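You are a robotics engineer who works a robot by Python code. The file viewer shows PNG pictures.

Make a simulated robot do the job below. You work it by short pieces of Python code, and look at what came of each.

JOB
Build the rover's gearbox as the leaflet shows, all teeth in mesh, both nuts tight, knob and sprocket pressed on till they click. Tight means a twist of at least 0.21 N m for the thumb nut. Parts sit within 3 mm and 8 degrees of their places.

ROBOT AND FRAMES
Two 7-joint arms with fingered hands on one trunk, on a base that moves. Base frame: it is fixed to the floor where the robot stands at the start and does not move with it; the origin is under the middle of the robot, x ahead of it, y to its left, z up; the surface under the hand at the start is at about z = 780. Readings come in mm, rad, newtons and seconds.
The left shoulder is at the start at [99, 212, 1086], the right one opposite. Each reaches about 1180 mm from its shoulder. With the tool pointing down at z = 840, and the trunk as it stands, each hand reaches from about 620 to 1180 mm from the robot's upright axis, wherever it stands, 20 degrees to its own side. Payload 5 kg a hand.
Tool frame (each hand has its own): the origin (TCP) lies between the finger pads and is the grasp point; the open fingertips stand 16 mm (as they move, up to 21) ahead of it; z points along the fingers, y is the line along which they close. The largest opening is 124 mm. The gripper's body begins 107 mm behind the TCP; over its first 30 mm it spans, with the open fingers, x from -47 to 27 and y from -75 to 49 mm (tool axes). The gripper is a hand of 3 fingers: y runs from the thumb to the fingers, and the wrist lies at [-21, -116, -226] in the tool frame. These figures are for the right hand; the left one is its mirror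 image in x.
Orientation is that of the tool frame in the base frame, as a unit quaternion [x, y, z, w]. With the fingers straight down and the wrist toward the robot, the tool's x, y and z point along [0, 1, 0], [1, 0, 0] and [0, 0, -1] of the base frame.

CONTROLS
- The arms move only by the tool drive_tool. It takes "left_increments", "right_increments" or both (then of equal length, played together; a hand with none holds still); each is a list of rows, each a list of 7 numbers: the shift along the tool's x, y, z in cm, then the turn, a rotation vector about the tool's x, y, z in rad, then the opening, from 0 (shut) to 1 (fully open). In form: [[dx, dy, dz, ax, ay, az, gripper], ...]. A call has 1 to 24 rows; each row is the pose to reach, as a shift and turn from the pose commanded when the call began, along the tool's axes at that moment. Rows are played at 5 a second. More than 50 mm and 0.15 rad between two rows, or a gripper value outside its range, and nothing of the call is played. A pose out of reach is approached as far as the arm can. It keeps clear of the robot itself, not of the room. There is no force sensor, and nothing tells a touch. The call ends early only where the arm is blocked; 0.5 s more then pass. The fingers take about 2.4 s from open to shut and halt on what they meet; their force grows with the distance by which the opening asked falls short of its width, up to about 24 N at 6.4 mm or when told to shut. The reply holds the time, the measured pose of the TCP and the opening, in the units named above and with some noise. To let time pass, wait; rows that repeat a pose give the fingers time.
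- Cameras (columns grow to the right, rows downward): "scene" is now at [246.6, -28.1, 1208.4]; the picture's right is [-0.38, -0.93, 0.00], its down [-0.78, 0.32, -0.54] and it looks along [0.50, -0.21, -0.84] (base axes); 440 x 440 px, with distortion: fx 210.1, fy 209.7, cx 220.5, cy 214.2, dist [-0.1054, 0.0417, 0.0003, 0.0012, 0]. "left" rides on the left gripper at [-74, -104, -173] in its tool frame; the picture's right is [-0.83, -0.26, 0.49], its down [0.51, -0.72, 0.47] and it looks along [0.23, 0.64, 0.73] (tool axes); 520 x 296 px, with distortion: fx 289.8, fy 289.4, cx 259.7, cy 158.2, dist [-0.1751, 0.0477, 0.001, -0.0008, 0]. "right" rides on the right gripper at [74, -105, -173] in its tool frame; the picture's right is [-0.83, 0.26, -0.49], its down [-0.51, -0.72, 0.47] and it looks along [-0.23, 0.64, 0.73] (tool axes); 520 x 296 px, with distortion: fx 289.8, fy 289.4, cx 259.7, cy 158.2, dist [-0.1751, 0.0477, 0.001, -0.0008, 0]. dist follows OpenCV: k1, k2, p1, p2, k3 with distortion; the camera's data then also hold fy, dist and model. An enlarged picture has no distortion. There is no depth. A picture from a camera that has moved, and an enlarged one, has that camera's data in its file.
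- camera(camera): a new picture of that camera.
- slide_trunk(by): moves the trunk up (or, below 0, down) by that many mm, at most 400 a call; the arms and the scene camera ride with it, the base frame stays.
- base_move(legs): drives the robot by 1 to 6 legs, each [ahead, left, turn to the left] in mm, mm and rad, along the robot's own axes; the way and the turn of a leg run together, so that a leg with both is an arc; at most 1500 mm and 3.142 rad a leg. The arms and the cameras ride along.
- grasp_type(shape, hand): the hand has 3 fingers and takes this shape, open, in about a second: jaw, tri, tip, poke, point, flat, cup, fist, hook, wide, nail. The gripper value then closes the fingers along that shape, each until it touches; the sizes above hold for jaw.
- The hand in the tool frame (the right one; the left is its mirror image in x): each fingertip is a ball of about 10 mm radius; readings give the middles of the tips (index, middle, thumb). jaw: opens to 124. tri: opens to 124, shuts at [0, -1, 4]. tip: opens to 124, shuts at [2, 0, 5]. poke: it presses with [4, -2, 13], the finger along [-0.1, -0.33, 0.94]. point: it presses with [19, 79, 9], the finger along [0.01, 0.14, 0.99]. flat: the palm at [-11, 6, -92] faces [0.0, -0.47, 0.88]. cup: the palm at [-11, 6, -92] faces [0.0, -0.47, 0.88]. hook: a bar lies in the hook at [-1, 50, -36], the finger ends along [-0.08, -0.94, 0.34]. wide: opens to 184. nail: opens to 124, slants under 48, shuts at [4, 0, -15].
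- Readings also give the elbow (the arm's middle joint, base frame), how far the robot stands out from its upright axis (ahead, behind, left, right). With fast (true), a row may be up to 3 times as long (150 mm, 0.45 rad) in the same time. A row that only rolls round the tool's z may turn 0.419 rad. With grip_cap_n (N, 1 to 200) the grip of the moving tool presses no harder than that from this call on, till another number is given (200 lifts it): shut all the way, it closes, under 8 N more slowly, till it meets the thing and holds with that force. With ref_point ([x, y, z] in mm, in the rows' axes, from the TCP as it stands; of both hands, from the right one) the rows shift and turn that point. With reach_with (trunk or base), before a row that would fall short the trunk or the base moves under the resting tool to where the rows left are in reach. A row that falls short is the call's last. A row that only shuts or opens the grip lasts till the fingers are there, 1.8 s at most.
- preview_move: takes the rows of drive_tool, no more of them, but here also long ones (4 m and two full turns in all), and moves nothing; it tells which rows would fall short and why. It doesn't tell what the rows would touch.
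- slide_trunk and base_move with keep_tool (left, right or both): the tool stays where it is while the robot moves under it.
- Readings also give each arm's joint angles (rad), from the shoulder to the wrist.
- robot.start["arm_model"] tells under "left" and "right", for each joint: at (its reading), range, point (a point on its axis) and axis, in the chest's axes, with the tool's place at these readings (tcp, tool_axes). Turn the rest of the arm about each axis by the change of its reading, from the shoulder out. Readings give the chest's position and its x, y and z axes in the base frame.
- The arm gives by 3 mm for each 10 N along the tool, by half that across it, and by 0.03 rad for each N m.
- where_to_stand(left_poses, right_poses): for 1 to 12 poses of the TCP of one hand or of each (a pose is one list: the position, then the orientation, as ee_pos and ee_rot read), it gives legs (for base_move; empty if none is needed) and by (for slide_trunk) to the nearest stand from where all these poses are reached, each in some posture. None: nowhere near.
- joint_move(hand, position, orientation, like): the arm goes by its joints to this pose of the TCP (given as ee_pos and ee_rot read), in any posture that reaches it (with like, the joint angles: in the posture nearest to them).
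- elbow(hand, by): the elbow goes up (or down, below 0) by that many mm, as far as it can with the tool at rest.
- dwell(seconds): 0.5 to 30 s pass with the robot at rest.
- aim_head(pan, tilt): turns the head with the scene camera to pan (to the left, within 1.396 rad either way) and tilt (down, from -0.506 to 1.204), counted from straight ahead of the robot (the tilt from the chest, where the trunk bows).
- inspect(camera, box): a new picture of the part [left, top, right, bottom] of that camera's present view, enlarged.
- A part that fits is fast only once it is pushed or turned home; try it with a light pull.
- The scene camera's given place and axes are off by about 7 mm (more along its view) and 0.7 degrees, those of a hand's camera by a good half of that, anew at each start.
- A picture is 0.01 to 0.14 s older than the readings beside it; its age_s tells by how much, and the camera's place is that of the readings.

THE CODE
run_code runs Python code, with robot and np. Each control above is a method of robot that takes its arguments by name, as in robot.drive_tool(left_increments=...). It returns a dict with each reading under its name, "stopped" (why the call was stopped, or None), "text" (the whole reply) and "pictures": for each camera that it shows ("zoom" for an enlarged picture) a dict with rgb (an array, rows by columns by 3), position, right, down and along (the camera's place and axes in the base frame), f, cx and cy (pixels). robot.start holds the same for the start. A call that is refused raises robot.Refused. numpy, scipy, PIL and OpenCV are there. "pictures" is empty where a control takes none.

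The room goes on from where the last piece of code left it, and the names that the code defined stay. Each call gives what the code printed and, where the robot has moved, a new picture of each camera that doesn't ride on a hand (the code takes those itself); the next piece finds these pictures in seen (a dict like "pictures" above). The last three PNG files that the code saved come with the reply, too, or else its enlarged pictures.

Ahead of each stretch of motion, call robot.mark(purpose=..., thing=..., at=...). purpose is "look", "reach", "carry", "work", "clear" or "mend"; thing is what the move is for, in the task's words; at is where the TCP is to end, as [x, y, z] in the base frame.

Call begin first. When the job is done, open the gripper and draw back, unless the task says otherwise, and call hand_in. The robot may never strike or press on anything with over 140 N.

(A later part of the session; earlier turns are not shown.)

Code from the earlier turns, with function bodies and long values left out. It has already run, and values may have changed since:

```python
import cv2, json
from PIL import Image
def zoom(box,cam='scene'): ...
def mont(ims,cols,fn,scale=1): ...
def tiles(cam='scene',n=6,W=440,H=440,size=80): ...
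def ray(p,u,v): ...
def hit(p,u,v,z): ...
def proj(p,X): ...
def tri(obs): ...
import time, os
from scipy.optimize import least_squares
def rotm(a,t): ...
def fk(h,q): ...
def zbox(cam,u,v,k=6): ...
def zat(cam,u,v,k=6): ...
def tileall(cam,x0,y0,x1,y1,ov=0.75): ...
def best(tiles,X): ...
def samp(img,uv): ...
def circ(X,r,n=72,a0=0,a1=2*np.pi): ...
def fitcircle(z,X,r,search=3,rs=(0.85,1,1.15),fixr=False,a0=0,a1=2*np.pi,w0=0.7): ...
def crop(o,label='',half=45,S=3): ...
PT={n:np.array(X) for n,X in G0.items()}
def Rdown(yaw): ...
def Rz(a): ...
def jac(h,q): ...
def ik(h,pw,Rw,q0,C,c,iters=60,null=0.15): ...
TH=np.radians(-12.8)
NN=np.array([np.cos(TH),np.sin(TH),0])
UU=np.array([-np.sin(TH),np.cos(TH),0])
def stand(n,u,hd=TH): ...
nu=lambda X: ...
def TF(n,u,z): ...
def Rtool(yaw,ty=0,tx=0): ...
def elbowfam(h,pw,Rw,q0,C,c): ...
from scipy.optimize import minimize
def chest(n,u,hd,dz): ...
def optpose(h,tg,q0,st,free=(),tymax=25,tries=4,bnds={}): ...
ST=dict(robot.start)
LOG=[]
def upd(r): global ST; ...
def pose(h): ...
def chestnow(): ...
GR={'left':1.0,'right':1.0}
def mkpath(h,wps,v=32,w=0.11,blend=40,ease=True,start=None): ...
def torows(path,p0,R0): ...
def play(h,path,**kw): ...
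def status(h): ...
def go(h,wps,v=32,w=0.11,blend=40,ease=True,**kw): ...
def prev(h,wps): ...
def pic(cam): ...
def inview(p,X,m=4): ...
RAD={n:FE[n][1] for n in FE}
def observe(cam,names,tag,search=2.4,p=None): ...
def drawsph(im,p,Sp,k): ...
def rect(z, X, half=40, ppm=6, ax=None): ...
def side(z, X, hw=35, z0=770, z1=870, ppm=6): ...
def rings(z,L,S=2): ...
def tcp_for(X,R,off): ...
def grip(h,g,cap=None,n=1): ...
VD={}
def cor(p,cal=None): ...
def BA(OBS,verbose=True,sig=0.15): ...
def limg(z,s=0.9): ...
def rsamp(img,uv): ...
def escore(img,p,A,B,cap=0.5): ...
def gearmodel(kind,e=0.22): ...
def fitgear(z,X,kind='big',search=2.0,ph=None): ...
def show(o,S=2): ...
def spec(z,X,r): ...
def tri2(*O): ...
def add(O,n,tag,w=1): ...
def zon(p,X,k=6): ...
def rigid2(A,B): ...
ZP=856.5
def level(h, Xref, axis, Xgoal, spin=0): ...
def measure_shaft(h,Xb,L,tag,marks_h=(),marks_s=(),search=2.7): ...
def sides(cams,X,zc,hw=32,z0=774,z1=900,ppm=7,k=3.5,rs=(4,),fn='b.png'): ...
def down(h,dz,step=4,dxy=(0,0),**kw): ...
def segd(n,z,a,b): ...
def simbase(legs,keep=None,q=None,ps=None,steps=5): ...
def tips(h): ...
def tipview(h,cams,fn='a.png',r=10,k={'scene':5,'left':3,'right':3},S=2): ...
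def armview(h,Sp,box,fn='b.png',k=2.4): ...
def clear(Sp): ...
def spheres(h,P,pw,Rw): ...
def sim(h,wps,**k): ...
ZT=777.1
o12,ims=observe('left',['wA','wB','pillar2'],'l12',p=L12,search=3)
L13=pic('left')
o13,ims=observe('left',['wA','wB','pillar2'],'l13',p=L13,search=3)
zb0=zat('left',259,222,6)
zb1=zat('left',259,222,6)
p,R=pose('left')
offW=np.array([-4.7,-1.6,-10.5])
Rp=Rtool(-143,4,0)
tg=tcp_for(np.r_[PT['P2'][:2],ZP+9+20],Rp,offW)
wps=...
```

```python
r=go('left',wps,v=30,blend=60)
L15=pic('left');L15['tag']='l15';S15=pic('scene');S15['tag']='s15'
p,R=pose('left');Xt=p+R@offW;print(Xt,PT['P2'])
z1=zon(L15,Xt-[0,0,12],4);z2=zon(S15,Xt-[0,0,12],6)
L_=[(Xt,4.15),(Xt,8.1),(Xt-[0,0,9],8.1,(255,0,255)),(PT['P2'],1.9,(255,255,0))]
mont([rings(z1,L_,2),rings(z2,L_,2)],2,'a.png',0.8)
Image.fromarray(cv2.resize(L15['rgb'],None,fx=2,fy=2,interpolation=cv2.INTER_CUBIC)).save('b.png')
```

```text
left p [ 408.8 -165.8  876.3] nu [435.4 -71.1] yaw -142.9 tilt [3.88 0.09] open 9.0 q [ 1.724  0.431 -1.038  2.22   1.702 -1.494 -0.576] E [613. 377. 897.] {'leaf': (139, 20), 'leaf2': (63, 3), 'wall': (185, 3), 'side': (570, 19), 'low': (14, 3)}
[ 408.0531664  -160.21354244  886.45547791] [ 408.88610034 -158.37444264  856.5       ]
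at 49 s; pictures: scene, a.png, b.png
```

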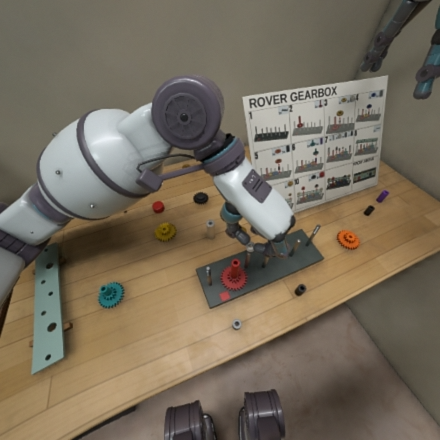

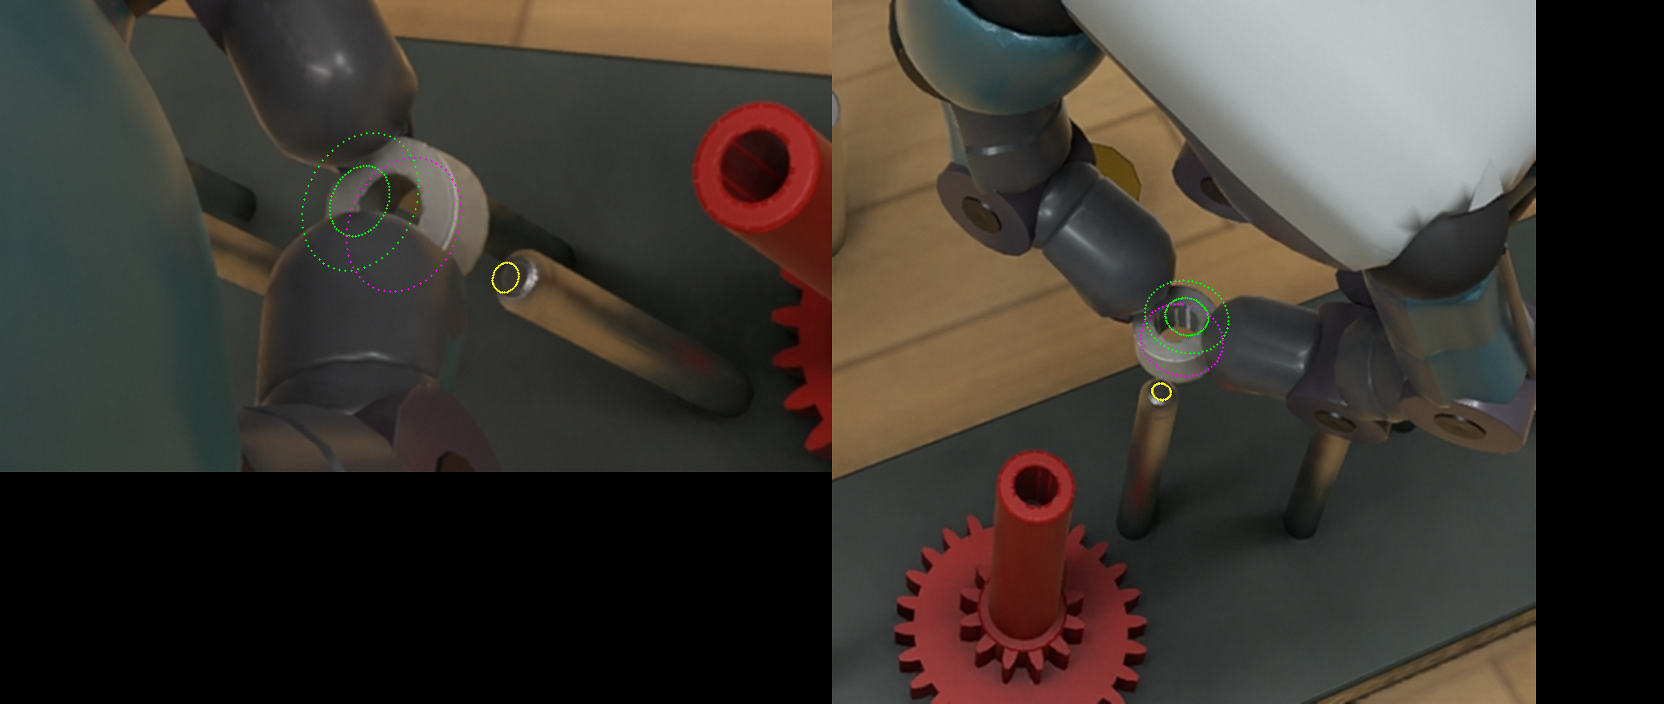

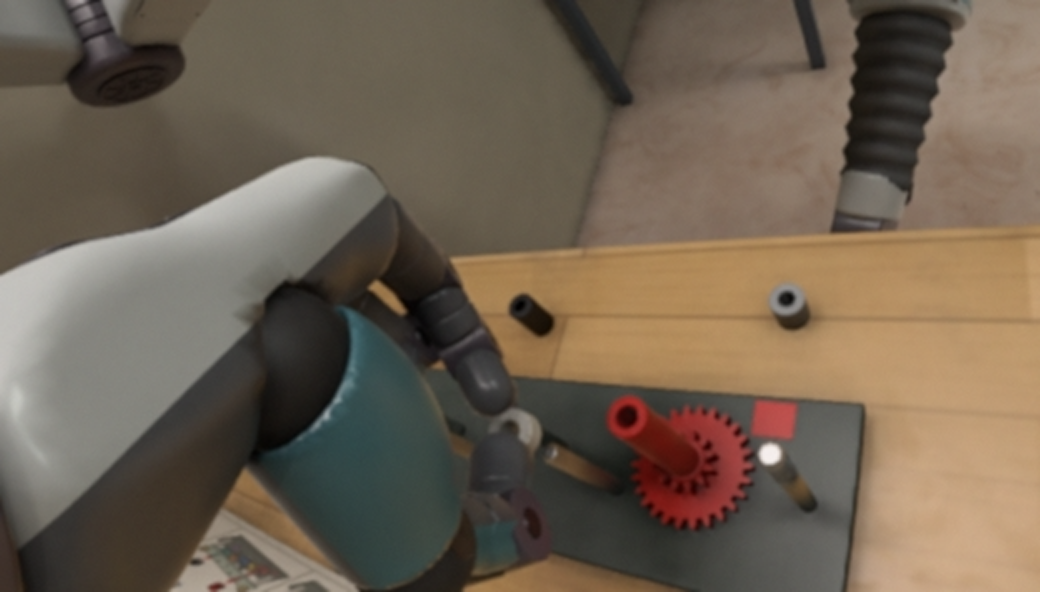

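```python
def localize(p,names,search=3,skip=()):
    tag=p['tag'];VD[tag]=np.zeros(6)
    O,ims=observe(p['cam'],names,tag,search=search,p=p)
    sc=np.array([1,1,1,500,500,500.]);sv=np.array([.3,.3,.3,.3,.3,.3] if tag[0]=='s' else [.7,.7,.7,1,1,1])
    def res(x):
        VD[tag]=x/sc;out=[]
        for o in O:
            oo,d=ray(cor(o['z']),o['u'],o['v']);Y=PT[o['n']]-oo;out.append((Y-d*(Y@d))*o.get('w',1)/0.15)
        return np.r_[np.concatenate(out),x/sv]
    f=least_squares(res,np.zeros(6),loss='soft_l1',f_scale=1.5);r=res(f.x)
    print(tag,'delta',f.x.round(2),{o['n']:round(float(np.linalg.norm(r[3*i:3*i+3])*.15),2) for i,o in enumerate(O)})
    return O,ims
def frame(a):
    a=a/np.linalg.norm(a);x=np.cross([0,1,0],a);x/=np.linalg.norm(x);return x,np.cross(a,x),a
def cylmodel(p,Xt,a,ro,H,ri=4.12,e=0.2):
    x,y,a=frame(a);t=np.linspace(0,2*np.pi,48,endpoint=False);D=np.cos(t)[:,None]*x+np.sin(t)[:,None]*y
    A=[Xt+D*(ri-e),Xt+D*(ro-e)];B=[Xt+D*(ri+e),Xt+D*(ro+e)]
    v=p['position']-Xt;v=v-a*(v@a);v/=np.linalg.norm(v);s=np.cross(a,v)
    t=np.linspace(-1.5,1.5,24);Dn=np.cos(t)[:,None]*v+np.sin(t)[:,None]*s
    A.append(Xt-a*H+Dn*(ro-e));B.append(Xt-a*H+Dn*(ro+e))
    hs=np.linspace(0.1,0.95,max(5,int(H/1.2)))[:,None]*H
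    for sg in(1,-1): A.append(Xt-a*hs+sg*s*(ro-e));B.append(Xt-a*hs+sg*s*(ro+e))
    return np.vstack(A),np.vstack(B)
def fitcyl(zs,Xt,ro,H,tilt=(0,0),spread=(1.5,8),n0=400,zsd=None,ri=4.12,quiet=False):
    P=[cor(z) for z in zs];I=[limg(z,0.9) for z in zs];Xt=np.array(Xt,float);k=max(H,12)*np.pi/180
    def un(x): return Xt+x[:3],np.array([np.tan(np.radians(x[3]/k)),np.tan(np.radians(x[4]/k)),1])
    def sc(x,e=0.2):
        X,a=un(x);return -np.mean([escore(im,p,*cylmodel(p,X,a,ro,H,ri,e),cap=0.35) for im,p in zip(I,P)])+(0.01*(x[2]/zsd)**2 if zsd else 0)
    rng=np.random.default_rng(0);x0=np.r_[0,0,0,np.array(tilt)*k];sd=np.r_[[spread[0]]*2,spread[0] if not zsd else zsd,[spread[1]*k]*2]
    C=x0+rng.normal(size=(n0,5))*sd*0.6
    for e in(0.7,0.55,0.4,0.3):
        s=np.array([sc(c,e) for c in C]);el=C[np.argsort(s)[:max(12,len(C)//14)]]
        C=np.vstack([el,el[rng.integers(len(el),size=200)]+rng.normal(size=(200,5))*(el.std(0)*0.5+0.05)])
    fs=[minimize(sc,c,method='Nelder-Mead',options=dict(xatol=0.01,fatol=1e-5,maxfev=400,initial_simplex=c+np.r_[np.zeros((1,5)),np.eye(5)*0.2])) for c in el[:3]]
    f=min(fs,key=lambda f:f.fun);X,a=un(f.x);a/=np.linalg.norm(a);ims=[]
    for z,p in zip(zs,P):
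        A,B=cylmodel(p,X,a,ro,H,ri);ring=proj(p,(A+B)/2);u,v=ring.mean(0);hf=int(np.ptp(ring,axis=0).max()*0.75)+5;S_=max(1,round(300/hf))
        im=crop(dict(z=dict(z,rgb=np.clip((z['rgb']/255.)**0.7*255,0,255).astype(np.uint8)),u=u,v=v,ring=ring),half=hf,S=S_);ims.append(cv2.resize(im,(600,600),interpolation=cv2.INTER_AREA))
    if not quiet: print('top',X.round(2),'bottom',(X-a*H).round(2),'tilt',np.degrees(a[:2]).round(1),'score',round(-f.fun,3))
    return X,a,ims
RAD['PL']=RAD['PR']=3.05
O,ims=localize(L15,['redA','PL','grey2','black1']);O2,ims2=localize(S15,['redA','PL','grey2','black1','pillar','PR','orange'])
mont(ims+ims2,6,'b.png')
z1=zon(L15,Xt-[0,0,8],6);z2=zon(S15,Xt-[0,0,8],6)
t0=time.time();Xs,a,ims=fitcyl([z1,z2],Xt+[-1.5,1,-1],8.1,9,spread=(2,12));mont(ims,2,'a.png');print(time.time()-t0)
print('legs',nu(hit(cor(L15),312,50,0)),nu(hit(cor(L15),408,34,0)),'wall foot',nu(hit(cor(L15),289,120,0)),nu(hit(cor(L15),320,5,0)))
```

```text
l15 delta [-1.14  0.17  0.14 -0.63  0.26  0.76] {'redA': 0.28, 'PL': 0.14, 'grey2': 0.1, 'black1': 0.07}
s15 delta [-0.03 -0.06  0.18  0.06 -0.03 -0.06] {'redA': 0.02, 'PL': 0.02, 'grey2': 0.12, 'black1': 0.09, 'pillar': 0.15, 'PR': 0.09, 'orange': 0.06}
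top [ 408.89 -158.31  884.45] bottom [ 408.04 -159.18  875.54] tilt [5.4 5.6] score 0.419
1.2915832996368408
legs [-732. -686.    0.] [-713. -156.    0.] wall foot [-254. -713.    0.] [-1151.  -714.     0.]
at 49 s; pictures: b.png, a.png
```

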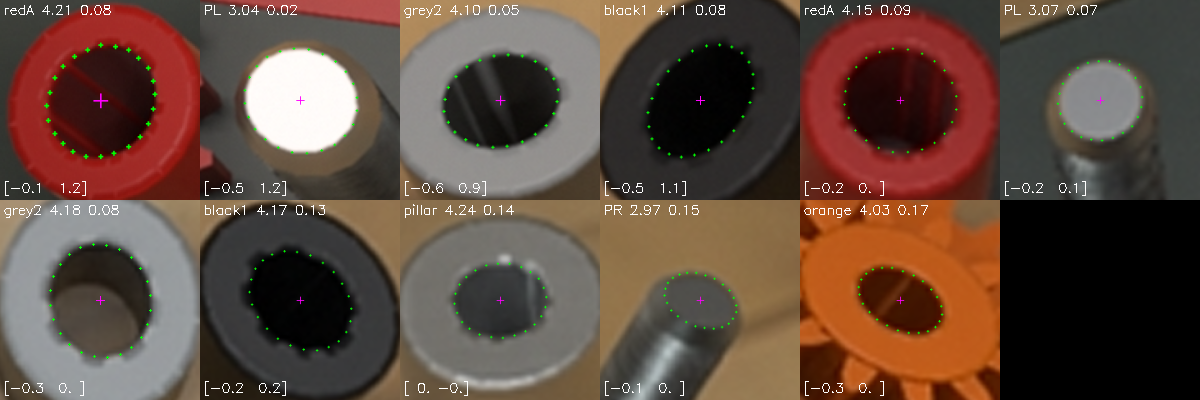

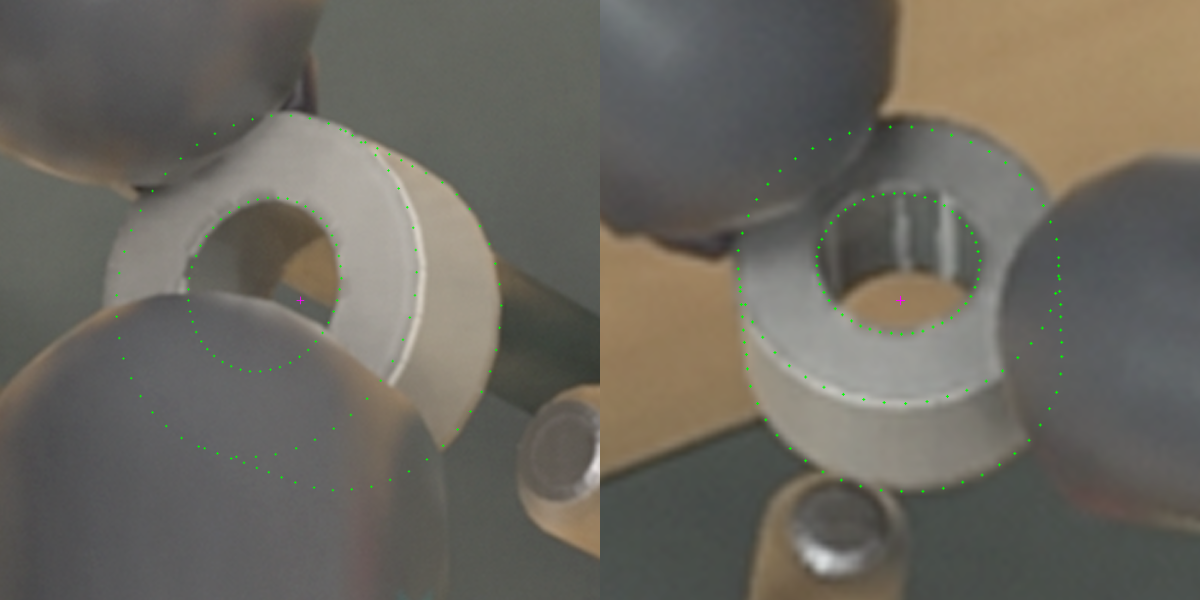

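```python
for n,pp in(('grey2',S15),('grey2',L15),('black1',S15)):
    o=fitcircle(zon(pp,PT[n]),PT[n],8.2,search=0.5,rs=(1,));print(n,o['r'],o['X']-PT[n])
o=fitcircle(o12[0]['z'],o12[0]['X'],8.2,search=0.5,rs=(1,));print('wA',o['r'],o['X']-o12[0]['X'])
for H in(8.5,9,9.5,10):
    X,a,ims=fitcyl([o12[0]['z']],o12[0]['X'],8.2,H,spread=(0.2,0.1),zsd=0.1,n0=50)
for ro,H,ri in((8.25,9,4.15),(8.4,9,4.2)):
    Xs,a,ims=fitcyl([z1,z2],Xt+[0.5,1.5,-2],ro,H,ri=ri,tilt=(5,5),spread=(1.5,12),n0=1500)
mont(ims,2,'a.png')
```

```text
grey2 8.149980570528681 [-0.33625334  0.17386383  0.        ]
grey2 8.483763633257752 [ 0.03399896 -0.11671595  0.        ]
black1 8.2809713302573 [0.07681282 0.00379418 0.        ]
wA 8.600927461494702 [ 0.02848006 -0.01996445  0.        ]
top [ 720.34 -504.14  786.27] bottom [ 720.73 -504.69  777.79] tilt [-2.7  3.7] score 0.776
top [ 720.37 -504.19  786.28] bottom [ 720.89 -504.95  777.33] tilt [-3.3  4.8] score 0.774
top [ 720.4  -504.12  786.27] bottom [ 720.82 -504.76  776.8 ] tilt [-2.6  3.9] score 0.756
top [ 720.41 -504.19  786.26] bottom [ 721.04 -505.09  776.32] tilt [-3.6  5.1] score 0.748
top [ 408.9  -158.25  884.59] bottom [ 408.2  -159.36  875.68] tilt [4.5 7.1] score 0.439
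top [ 409.06 -158.28  884.54] bottom [ 408.08 -159.61  875.7 ] tilt [6.2 8.5] score 0.455
at 49 s; pictures: a.png
```

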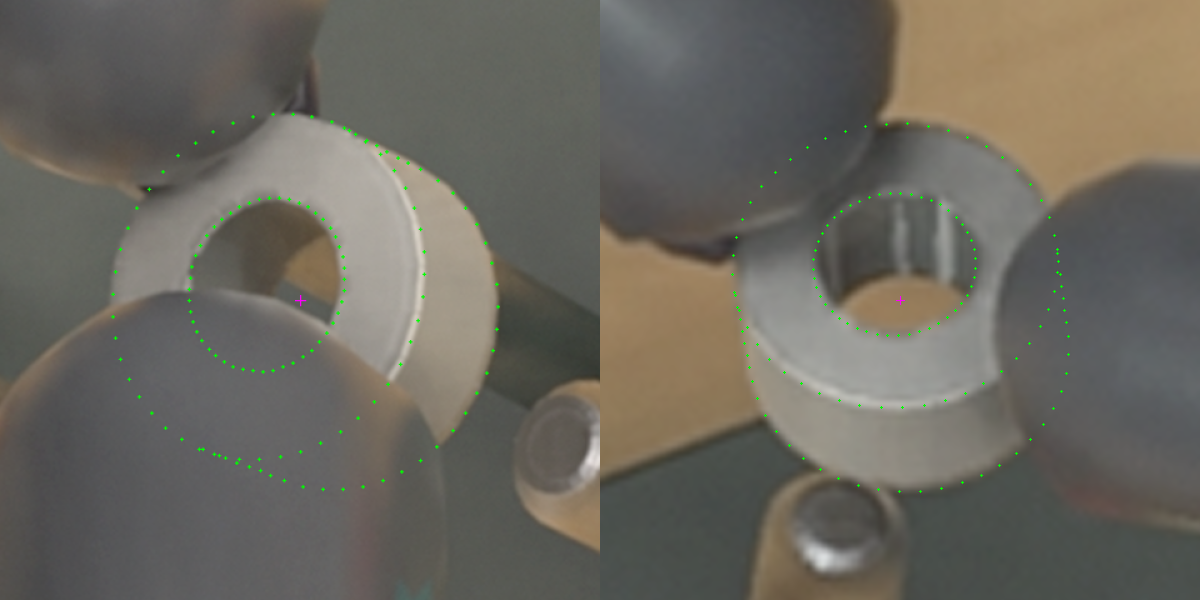

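```python
Xs,a,ims=fitcyl([z1,z2],Xs,8.5,9,ri=4.2,tilt=(6,8),spread=(0.7,6),n0=800)
tg,Rt=level('left',Xs-a*9,a,np.r_[PT['P2'][:2],ZP+3])
q=sim('left',[(tg,Rt)])
r=go('left',[(tg,Rt)],v=10,w=0.07)
NV=16
def look(h,hm,sm):
    global NV;NV+=1
    Lp=pic(h);Sp=pic('scene');Lp['tag']=h[0]+str(NV);Sp['tag']='s'+str(NV)
    O,i1=localize(Lp,hm) if hm else ([],[]);O2,i2=localize(Sp,sm) if sm else ([],[])
    if i1+i2: mont(i1+i2,8,'c.png',0.8)
    return Lp,Sp
Lp,Sp=look('left',['redA','PL','grey2','black1'],['redA','PL','grey2','black1','pillar'])
Xt=np.r_[PT['P2'][:2],ZP+12]
Xs,a,ims=fitcyl([zon(Lp,Xt-[0,0,8]),zon(Sp,Xt-[0,0,8])],Xt,8.5,9,ri=4.2,spread=(1.5,8),n0=1000);mont(ims,2,'a.png');print(PT['P2'])
```

```text
top [ 409.09 -158.34  884.53] bottom [ 408.25 -159.66  875.67] tilt [5.3 8.4] score 0.46
0 [435. -71. 873.] err 0 marg 0.30 [ 1.73  0.42 -1.05  2.21  1.7  -1.51 -0.56] E [615. 373. 901.] {'leaf': (138, 20), 'leaf2': (66, 3), 'wall': (183, 3), 'side': (568, 19), 'low': (18, 3)}
3 [436. -70. 859.] err 0 marg 0.33 [ 1.79  0.38 -1.13  2.18  1.68 -1.59 -0.5 ] E [625. 347. 916.] {'leaf': (134, 20), 'leaf2': (88, 3), 'wall': (173, 3), 'side': (563, 19), 'low': (33, 3)}
left p [ 409.3 -163.8  861.4] nu [435.4 -69. ] yaw -143.3 tilt [-1.61 -8.36] open 6.4 q [ 1.787  0.374 -1.129  2.178  1.677 -1.592 -0.494] E [625. 346. 917.] {'leaf': (135, 20), 'leaf2': (89, 3), 'wall': (173, 3), 'side': (564, 19), 'low': (34, 3)}
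l17 delta [-0.23  0.13 -0.17 -0.49  0.31  0.62] {'redA': 0.2, 'PL': 0.1, 'grey2': 0.11, 'black1': 0.06}
s17 delta [-0.03 -0.05  0.13  0.    0.03  0.02] {'redA': 0.02, 'PL': 0.05, 'grey2': 0.12, 'black1': 0.07, 'pillar': 0.11}
top [ 408.74 -157.86  867.13] bottom [ 408.28 -158.11  858.14] tilt [2.9 1.6] score 0.531
[ 408.88610034 -158.37444264  856.5       ]
at 50 s; pictures: scene, c.png, a.png
```

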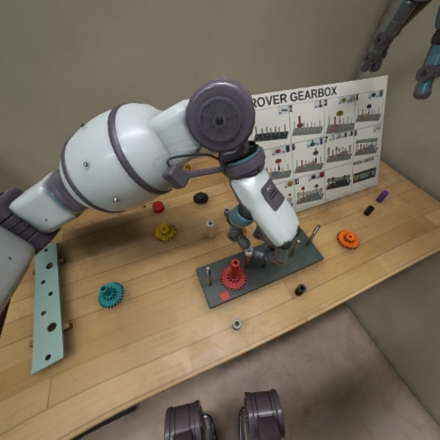

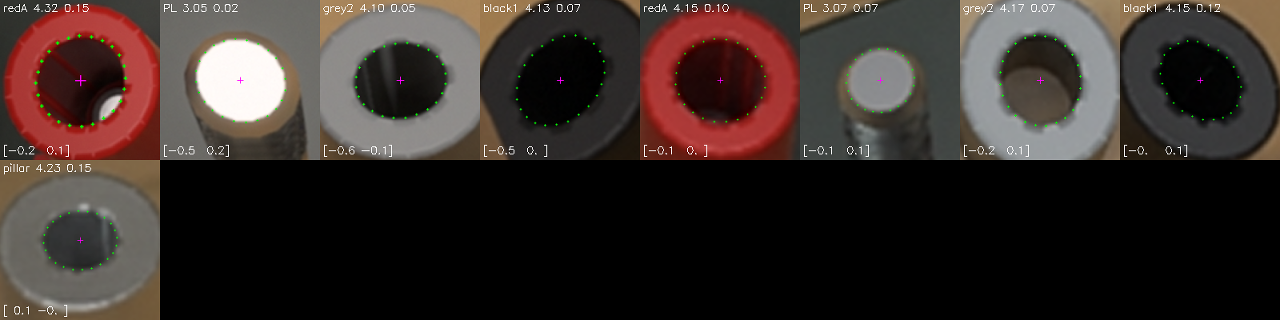

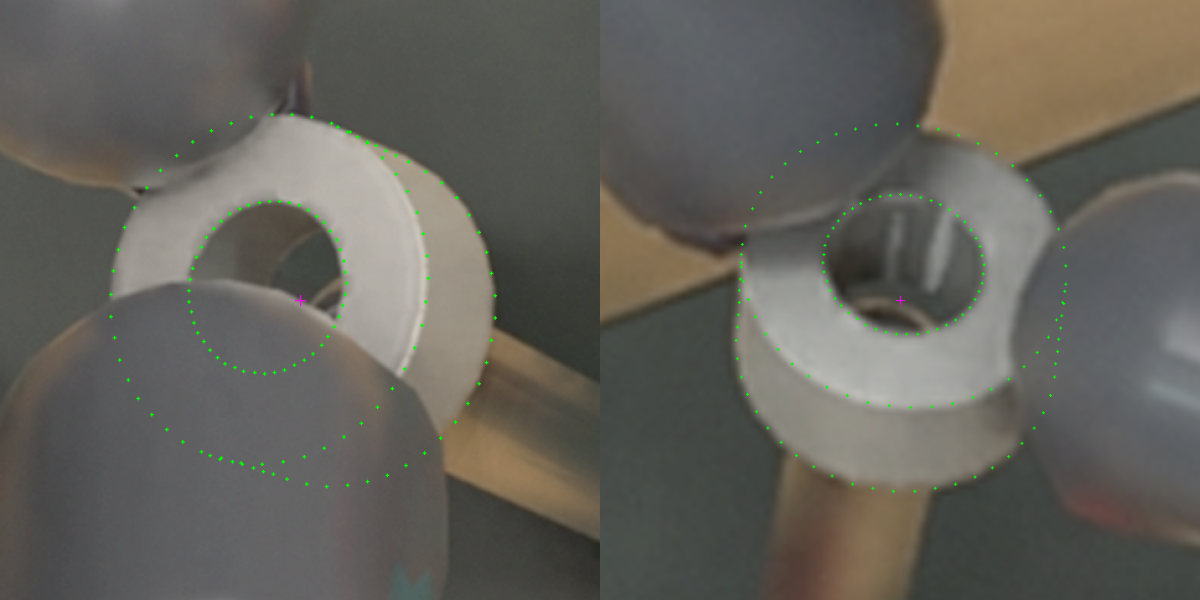

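```python
down('left',10,2.5,dxy=(0.5,-0.3))
Lp=pic('left');Sp=pic('scene');Xt=np.r_[PT['P2'][:2],ZP]
za=[zon(Lp,Xt-[0,0,5])['rgb'],zon(Sp,Xt-[0,0,5])['rgb']]
robot.mark(purpose='clear',thing='white spacer',at=(pose('left')[0]+[0,0,40]).tolist())
grip('left',0.2)
Lp=pic('left');Sp=pic('scene')
za+=[zon(Lp,Xt-[0,0,35],3)['rgb'],zon(Sp,Xt-[0,0,35])['rgb']]
mont(za,2,'a.png',1.4)
```

```text
moved [  0.5  -1.1 -10.1] open 6.4
left open 25.2 [[-3.7, 21.6, -13.9], [13.3, -4.7, -57.2], [-3.2, -22.3, -17.3]] [409.8, -164.9, 851.4] t 52.8
at 53 s; pictures: scene, a.png
```

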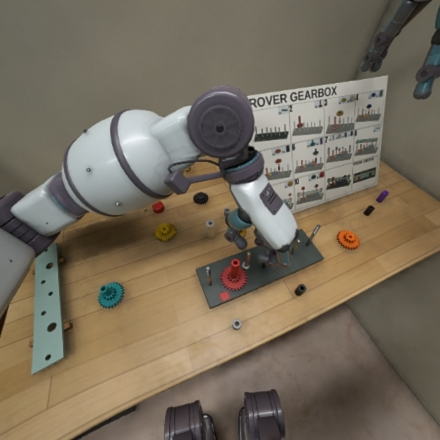

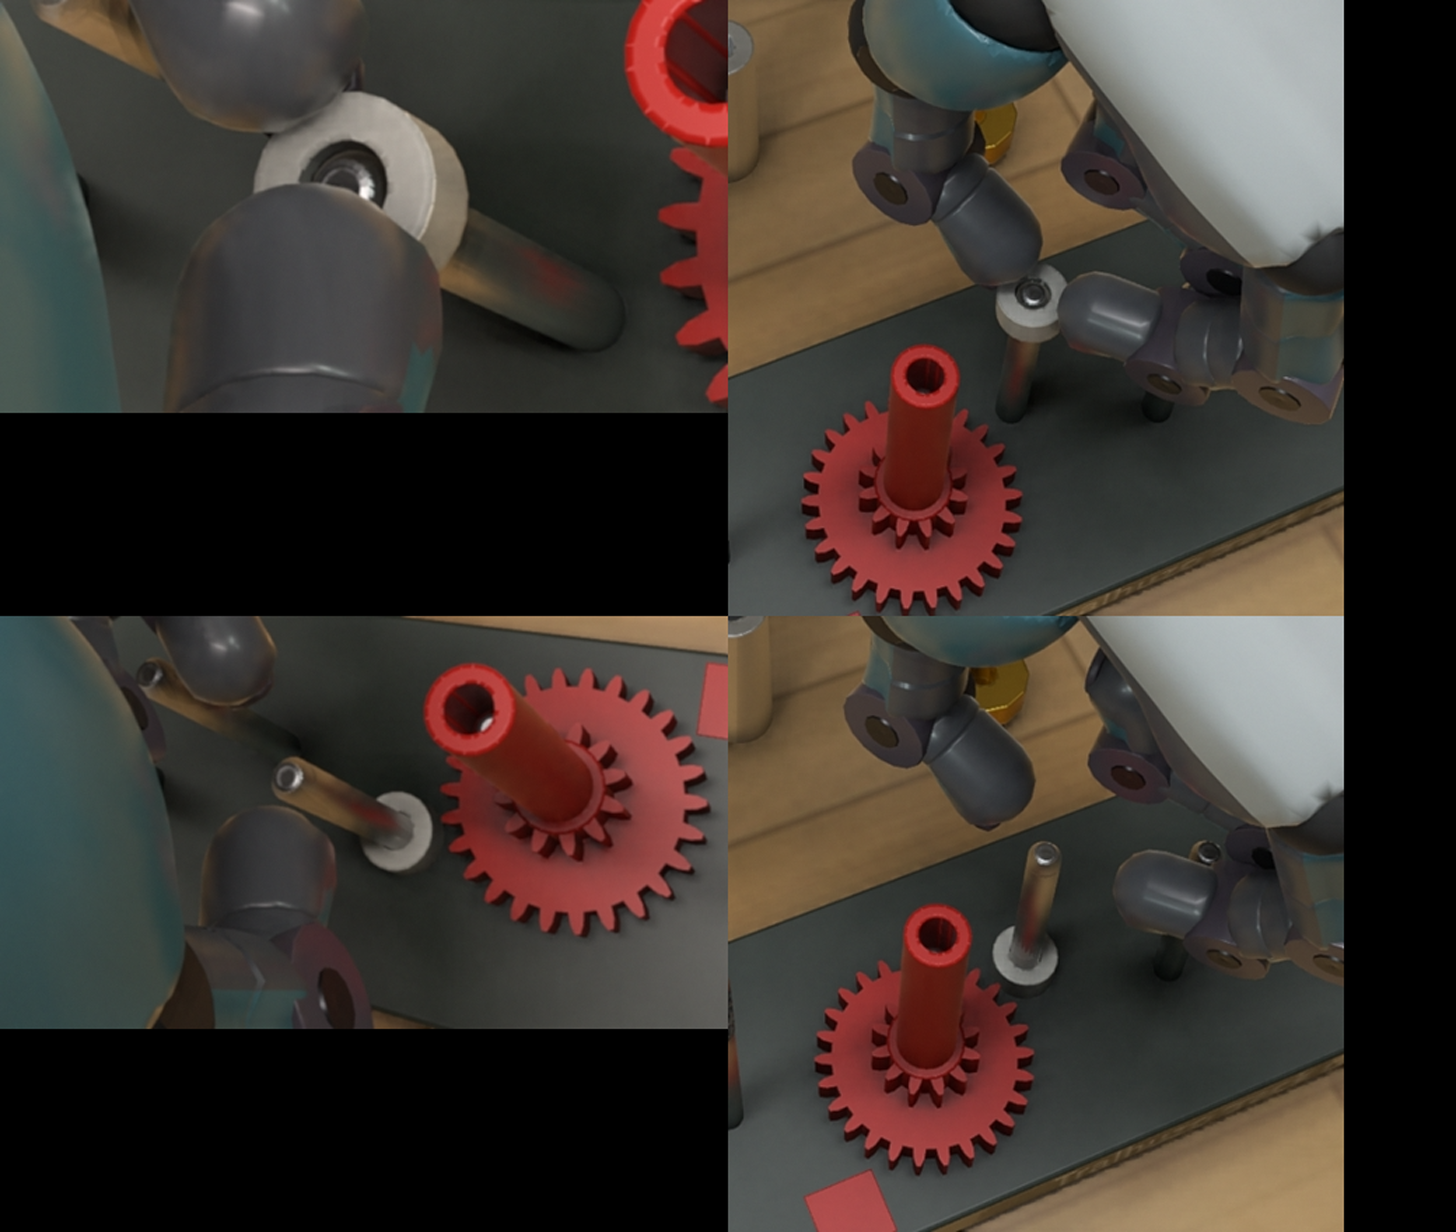

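```python
C,c=chestnow()
for n,zz in (('yellow',800),('P2',830),('P2',880),('P3',835),('P4',845),('P5',870),('PL',880),('PR',880),('grey',798),('grey2',798),('blue',800),('black1',805),('black2',805),('orange',800),('purple',812),('teal',815),('pillar',830)):
    s='';q=np.array(ST['left_joint angles'])
    res={}
    for seq in ((-140,-160,-180,-200),(-120,-100,-80,-60,-40,-20,0)):
        q=np.array(ST['left_joint angles'])
        for yaw in seq:
            pw=np.r_[PT[n][:2],zz];q,e,m,P=ik('left',pw,Rtool(yaw),q,C,c,iters=30,null=0.02);cl=min(v.min() for v in clear(spheres('left',P,pw,Rtool(yaw))).values())
            res[yaw]='%.2f/%3d'%(m,min(cl,99)) if e<2 else '   --   '
    print('%-7s'%n,' '.join('%d:%s'%(y,res[y]) for y in sorted(res)))
```

```text
yellow  -200:0.03/ 46 -180:0.14/ 31 -160:0.29/ 15 -140:0.45/  5 -120:0.41/  3 -100:0.31/ 12 -80:0.21/ 17 -60:0.12/ 13 -40:0.06/  1 -20:0.03/-12 0:0.00/-15
P2      -200:0.21/ 64 -180:0.33/ 40 -160:0.40/ 20 -140:0.30/  2 -120:0.20/  1 -100:0.11/  7 -80:0.02/  9 -60:   --    -40:   --    -20:   --    0:0.01/ 94
P2      -200:0.18/ 88 -180:0.30/ 64 -160:0.40/ 45 -140:0.30/ 29 -120:0.20/ 30 -100:0.10/ 42 -80:0.02/ 47 -60:   --    -40:   --    -20:   --    0:0.02/ 99
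P3      -200:0.22/ 68 -180:0.35/ 43 -160:0.44/ 22 -140:0.34/  3 -120:0.24/  3 -100:0.14/ 10 -80:0.06/ 14 -60:0.02/ 21 -40:0.02/ 32 -20:0.01/ 85 0:0.01/ 86
P4      -200:0.20/ 57 -180:0.33/ 54 -160:0.46/ 32 -140:0.43/ 12 -120:0.33/ 11 -100:0.23/ 20 -80:0.15/ 28 -60:0.11/ 38 -40:0.11/ 52 -20:0.01/ 68 0:0.02/ 70
P5      -200:0.20/ 54 -180:0.33/ 62 -160:0.46/ 48 -140:0.48/ 29 -120:0.37/ 29 -100:0.27/ 43 -80:0.20/ 57 -60:0.16/ 75 -40:0.14/ 96 -20:0.02/ 92 0:0.02/ 95
PL      -200:0.17/ 78 -180:0.29/ 53 -160:0.24/ 39 -140:0.16/ 11 -120:0.07/ 14 -100:   --    -80:   --    -60:   --    -40:   --    -20:   --    0:   --   
PR      -200:0.17/ 39 -180:0.32/ 41 -160:0.45/ 55 -140:0.54/ 42 -120:0.49/ 41 -100:0.39/ 56 -80:0.32/ 72 -60:0.28/ 91 -40:0.17/ 94 -20:0.02/ 91 0:0.02/ 93
grey    -200:0.07/-28 -180:0.19/  1 -160:0.34/ 16 -140:0.49/  1 -120:0.59/  0 -100:0.48/  1 -80:0.38/  2 -60:0.31/ -1 -40:0.27/ -5 -20:0.15/ -6 0:0.00/ 40
grey2   -200:0.24/ 32 -180:0.19/ 10 -160:0.11/ -7 -140:0.03/-25 -120:   --    -100:   --    -80:   --    -60:   --    -40:   --    -20:   --    0:   --   
blue    -200:0.00/-70 -180:0.00/-85 -160:0.07/-85 -140:0.24/-71 -120:0.43/-45 -100:0.64/-10 -80:0.66/ 17 -60:0.55/ 29 -40:0.45/ 19 -20:0.39/ 15 0:0.37/ 17
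black1  -200:0.32/ 49 -180:0.45/ 25 -160:0.42/  3 -140:0.31/-18 -120:0.21/-20 -100:0.12/-19 -80:0.06/-19 -60:0.04/-17 -40:0.00/ 21 -20:0.01/ 99 0:0.01/ 99
black2  -200:   --    -180:   --    -160:0.01/ 16 -140:0.10/ 10 -120:0.17/ 13 -100:0.21/ 27 -80:0.21/ 43 -60:0.17/ 46 -40:0.10/ 38 -20:0.02/ 34 0:   --   
orange  -200:0.12/ 31 -180:0.19/ 15 -160:0.27/  9 -140:0.33/ 10 -120:0.38/  3 -100:0.40/  6 -80:0.38/  8 -60:0.33/ 11 -40:0.19/ 15 -20:0.00/ 35 0:0.00/ 74
purple  -200:   --    -180:   --    -160:   --    -140:   --    -120:   --    -100:0.05/ 37 -80:0.07/ 43 -60:0.03/ 30 -40:   --    -20:   --    0:   --   
teal    -200:0.03/ 47 -180:0.17/ 40 -160:0.18/ 46 -140:0.14/ 66 -120:0.08/ 96 -100:   --    -80:   --    -60:   --    -40:   --    -20:   --    0:   --   
pillar  -200:0.08/ 21 -180:0.21/ 53 -160:0.35/ 35 -140:0.48/ 19 -120:0.38/ -5 -100:0.28/  0 -80:0.18/  4 -60:0.11/  3 -40:0.07/  3 -20:0.07/ 26 0:0.00/ 81
at 53 s; pictures: none, as the robot has not moved
```

```python
TIP=np.array([-2,-0.5,4.5])
Rg=Rtool(-151.3);Xy=PT['yellow'].copy()
tg=tcp_for(np.r_[Xy[:2],ZT+8+12],Rg,TIP)
robot.mark(purpose='reach',thing='yellow gear',at=tg.tolist())
p,R=pose('left')
wps=[(p+[0,0,45],None,0.24),(TF(520,10,905),Rg,0.6),(tg+[0,0,65],Rg,0.9)]
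q=sim('left',wps+[(tg,)],every=3)
r=go('left',wps,v=32,blend=40)
r=upd(robot.grasp_type(shape='tip',hand='left'));GR['left']=1;print(ST['left_fingertips'],ST['left_opening'])
r=go('left',[(tg+[0,0,14],Rg,0.31)],v=14);print(ST['left_fingertips'])
Lp,Sp=look('left',['yellow','teal','pillar','grey2','redA','PL'],['teal','redA','PL','grey2','black1'])
tipview('left',(Sp,Lp),k={'scene':6,'left':3})
```

```text
0 [436. -70. 864.] err 0 marg 0.34 [ 1.79  0.37 -1.12  2.18  1.68 -1.6  -0.49] E [626. 345. 919.] {'leaf': (135, 20), 'leaf2': (90, 3), 'wall': (172, 3), 'side': (563, 19), 'low': (36, 3)}
3 [477. -31. 901.] err 0 marg 0.37 [ 1.79  0.47 -1.01  2.14  1.84 -1.64 -0.66] E [623. 391. 929.] {'leaf': (151, 20), 'leaf2': (58, 3), 'wall': (175, 3), 'side': (607, 19), 'low': (46, 3)}
6 [535.  23. 898.] err 0 marg 0.31 [ 1.74  0.59 -0.93  2.07  1.95 -1.7  -0.91] E [605. 452. 921.] {'leaf': (152, 22), 'leaf2': (39, 3), 'wall': (160, 6), 'side': (666, 19), 'low': (18, 3)}
9 [596.  74. 864.] err 0 marg 0.25 [ 1.68  0.69 -0.91  1.98  1.94 -1.75 -1.1 ] E [583. 499. 915.] {'leaf': (175, 22), 'leaf2': (51, 3), 'wall': (107, 9), 'side': (717, 19), 'low': (12, 3)}
12 [599.  78. 802.] err 0 marg 0.29 [ 1.6   0.71 -0.94  1.96  1.85 -1.71 -1.18] E [566. 510. 889.] {'leaf': (175, 19), 'leaf2': (52, 3), 'wall': (103, 9), 'side': (721, 19), 'low': (-14, 3)}
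left p [601.5 -55.4 864.4] nu [598.8  79.2] yaw -151.1 tilt [-0.32 -0.05] open 74.1 q [ 1.682  0.698 -0.906  1.977  1.941 -1.756 -1.098] E [582. 503. 916.] {'leaf': (179, 22), 'leaf2': (52, 3), 'wall': (105, 9), 'side': (722, 19), 'low': (13, 3)}
[[0.6, 69.9, 3.5], [13.3, -4.7, -57.2], [0.2, -71.8, 2.0]] 116.6
left p [598.9 -56.6 817.4] nu [596.6  77.5] yaw -151.5 tilt [0.05 0.25] open 42.3 q [ 1.623  0.707 -0.941  1.965  1.88  -1.717 -1.169] E [570. 509. 897.] {'leaf': (175, 19), 'leaf2': (53, 3), 'wall': (103, 9), 'side': (721, 19), 'low': (-6, 3)}
[[-0.5, 29.1, 4.4], [13.3, -4.7, -57.2], [0.4, -32.4, 2.9]]
l18 delta [ 5.38 -2.82  0.29 -3.53 -6.8   2.15] {'yellow': 1.16, 'teal': 1.91, 'pillar': 1.11, 'grey2': 1.72, 'redA': 0.5, 'PL': 0.87}
s18 delta [-0.   -0.06  0.04  0.07  0.02 -0.01] {'teal': 0.01, 'redA': 0.1, 'PL': 0.08, 'grey2': 0.03, 'black1': 0.03}
at 59 s; pictures: scene, c.png, a.png
```

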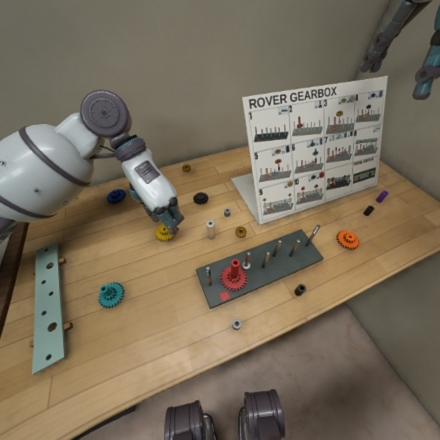

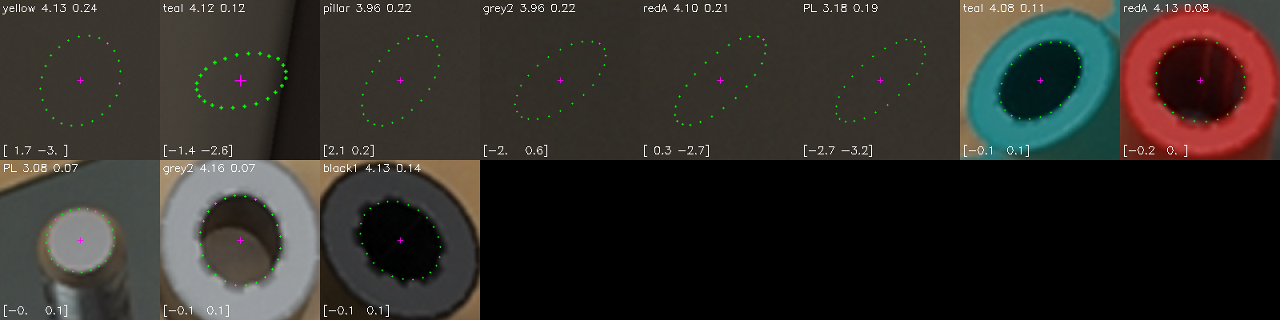

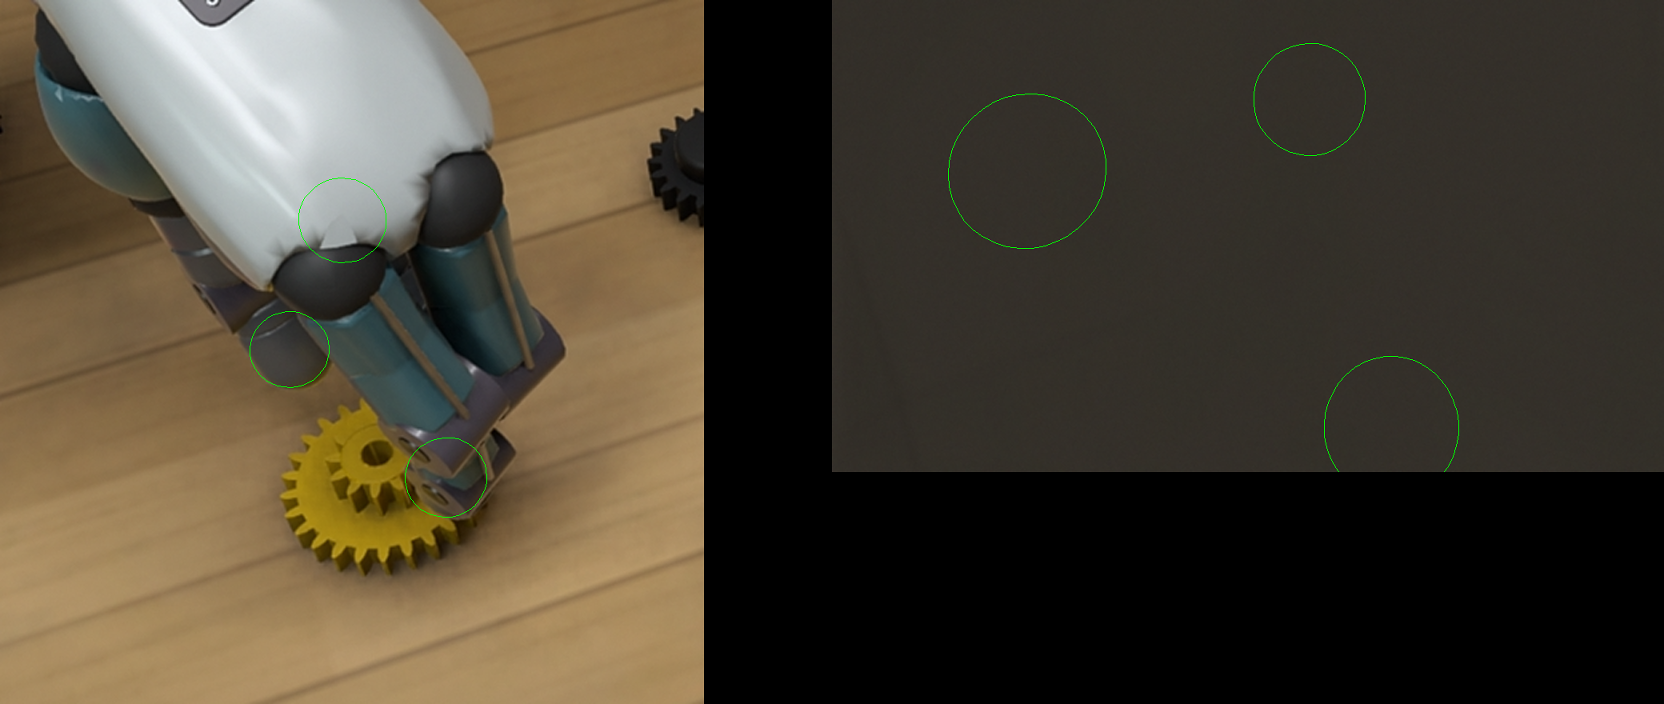

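```python
VD['l18']=np.zeros(6)
def camclear(h,P,pw,Rw):
    sg=1 if h=='right' else -1;Sp=spheres(h,P,pw,Rw)[4:10];cp=pw+Rw@[sg*74,-105,-173];out=[]
    for t in(0,0.15,0.3): out.append((np.linalg.norm(Sp[:,:3]-(cp+(pw-cp)*t),axis=1)-Sp[:,3]).min())
    return min(out)
_cl=clear
C,c=chestnow();p,R=pose('left')
for qq,m,P in sorted(elbowfam('left',p,R,ST['left_joint angles'],C,c),key=lambda x:x[2][3,2])[::2]: print(qq.round(2),round(m,2),nu(P[3]),'cam',round(camclear('left',P,p,R)),{k:round(v.min()) for k,v in clear(spheres('left',P,p,R)).items()})
for l in LOG[-12:]:
    p_,R_,P,A=fk('left',l['left_joint angles']);print(l['left_joint angles'][4:],round(camclear('left',P,p_,R_)))
```

```text
[ 1.42  0.55 -0.65  1.97  1.75 -1.95 -1.1 ] 0.05 [543. 456. 814.] cam -35 {'leaf': 175, 'leaf2': 39, 'wall': 105, 'side': 721, 'low': -89}
[ 1.55  0.66 -0.84  1.97  1.84 -1.79 -1.14] 0.22 [562. 495. 869.] cam -28 {'leaf': 175, 'leaf2': 46, 'wall': 105, 'side': 721, 'low': -34}
[ 1.7   0.75 -1.05  1.97  1.92 -1.65 -1.19] 0.36 [577. 521. 926.] cam -17 {'leaf': 175, 'leaf2': 62, 'wall': 105, 'side': 721, 'low': 23}
[ 1.87  0.8  -1.26  1.97  2.   -1.52 -1.24] 0.49 [587. 536. 982.] cam -5 {'leaf': 175, 'leaf2': 82, 'wall': 105, 'side': 721, 'low': 79}
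[ 2.04  0.82 -1.48  1.97  2.09 -1.4  -1.3 ] 0.54 [ 594.  542. 1036.] cam 7 {'leaf': 175, 'leaf2': 103, 'wall': 105, 'side': 721, 'low': 133}
[ 2.22  0.82 -1.69  1.97  2.18 -1.29 -1.37] 0.54 [ 598.  541. 1090.] cam 19 {'leaf': 175, 'leaf2': 121, 'wall': 105, 'side': 721, 'low': 171}
[ 2.39  0.8  -1.9   1.97  2.28 -1.19 -1.46] 0.54 [ 599.  532. 1143.] cam 31 {'leaf': 175, 'leaf2': 135, 'wall': 105, 'side': 721, 'low': 176}
[ 2.54  0.74 -2.11  1.97  2.4  -1.09 -1.56] 0.42 [ 597.  515. 1196.] cam 43 {'leaf': 175, 'leaf2': 152, 'wall': 105, 'side': 721, 'low': 176}
[ 2.68  0.67 -2.29  1.97  2.55 -1.01 -1.68] 0.28 [ 592.  489. 1248.] cam 50 {'leaf': 175, 'leaf2': 174, 'wall': 105, 'side': 721, 'low': 176}
[ 2.79  0.57 -2.45  1.97  2.71 -0.94 -1.83] 0.11 [ 584.  456. 1296.] cam 56 {'leaf': 175, 'leaf2': 201, 'wall': 105, 'side': 721, 'low': 176}
[1.11, -1.157, -0.115] 57
[1.073, -1.126, -0.173] 57
[1.072, -1.124, -0.175] 57
[1.072, -1.124, -0.175] 57
[1.079, -1.154, -0.166] 57
[1.702, -1.494, -0.576] 35
[1.677, -1.592, -0.494] 35
[1.662, -1.587, -0.506] 34
[1.66, -1.587, -0.506] 35
[1.941, -1.756, -1.098] -24
[1.939, -1.756, -1.098] -24
[1.88, -1.717, -1.169] -23
at 59 s; pictures: none, as the robot has not moved
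```

```python
def clearall(h,P,p,R):
    cl=clear(spheres(h,P,p,R));cl['cam']=np.array([camclear(h,P,p,R)]);return cl
def brief(cl,lim=60): return {k:(round(x.min()),int(x.argmin())) for k,x in cl.items() if x.min()<lim}
def status(h):
    p,R=pose(h);C,c=chestnow();q=np.array(ST[h+'_joint angles']);P=fk(h,q)[2]@C.T+c
    print(h,'p',p,'nu',np.array([p@NN,p@UU]).round(1),'yaw %.1f'%np.degrees(np.arctan2(R[1,1],R[0,1])-TH),'tilt',np.degrees(R[2,:2]).round(2),'open',ST[h+'_opening'],'q',q,'E',nu(P[3]),brief(clearall(h,P,p,R)),'t',ST['time_s'])
def sim(h,wps,q0=None,null=0,Cc=None,every=3,start=None):
    path=mkpath(h,wps,start=start);q=np.array(ST[h+'_joint angles'] if q0 is None else q0);C,c=chestnow() if Cc is None else Cc;mn={};mm=9;em=0
    for i,(p,R,g) in enumerate(path):
        q,e,m,P=ik(h,p,R,q,C,c,iters=12,null=null);cl=clearall(h,P,p,R);mm=min(mm,m);em=max(em,e)
        for k,v in cl.items(): mn[k]=min(mn.get(k,999),round(v.min()))
        if i%every==0 or i==len(path)-1: print(i,nu(p),'err %.0f marg %.2f'%(e,m),q.round(2),'E',nu(P[3]),brief(cl))
    print('min',mn,'margin %.2f err %.1f'%(mm,em));return q
r=upd(robot.elbow(hand='left',by=215));status('left')
Lp,Sp=look('left',['yellow','teal','grey2'],[])
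tipview('left',(Sp,Lp),k={'scene':6,'left':3})
```

```text
left p [599.1 -56.7 817.3] nu [596.8  77.4] yaw -151.5 tilt [0.05 0.25] open 38.6 q [ 2.274  0.813 -1.768  1.965  2.213 -1.255 -1.407] E [ 600.  536. 1109.] {'cam': (23, 0)} t 61.4
l19 delta [ 0.33  0.8  -0.02 -0.26 -0.17  0.74] {'yellow': 0.04, 'teal': 0.08, 'grey2': 0.03}
at 61 s; pictures: scene, c.png, a.png
```

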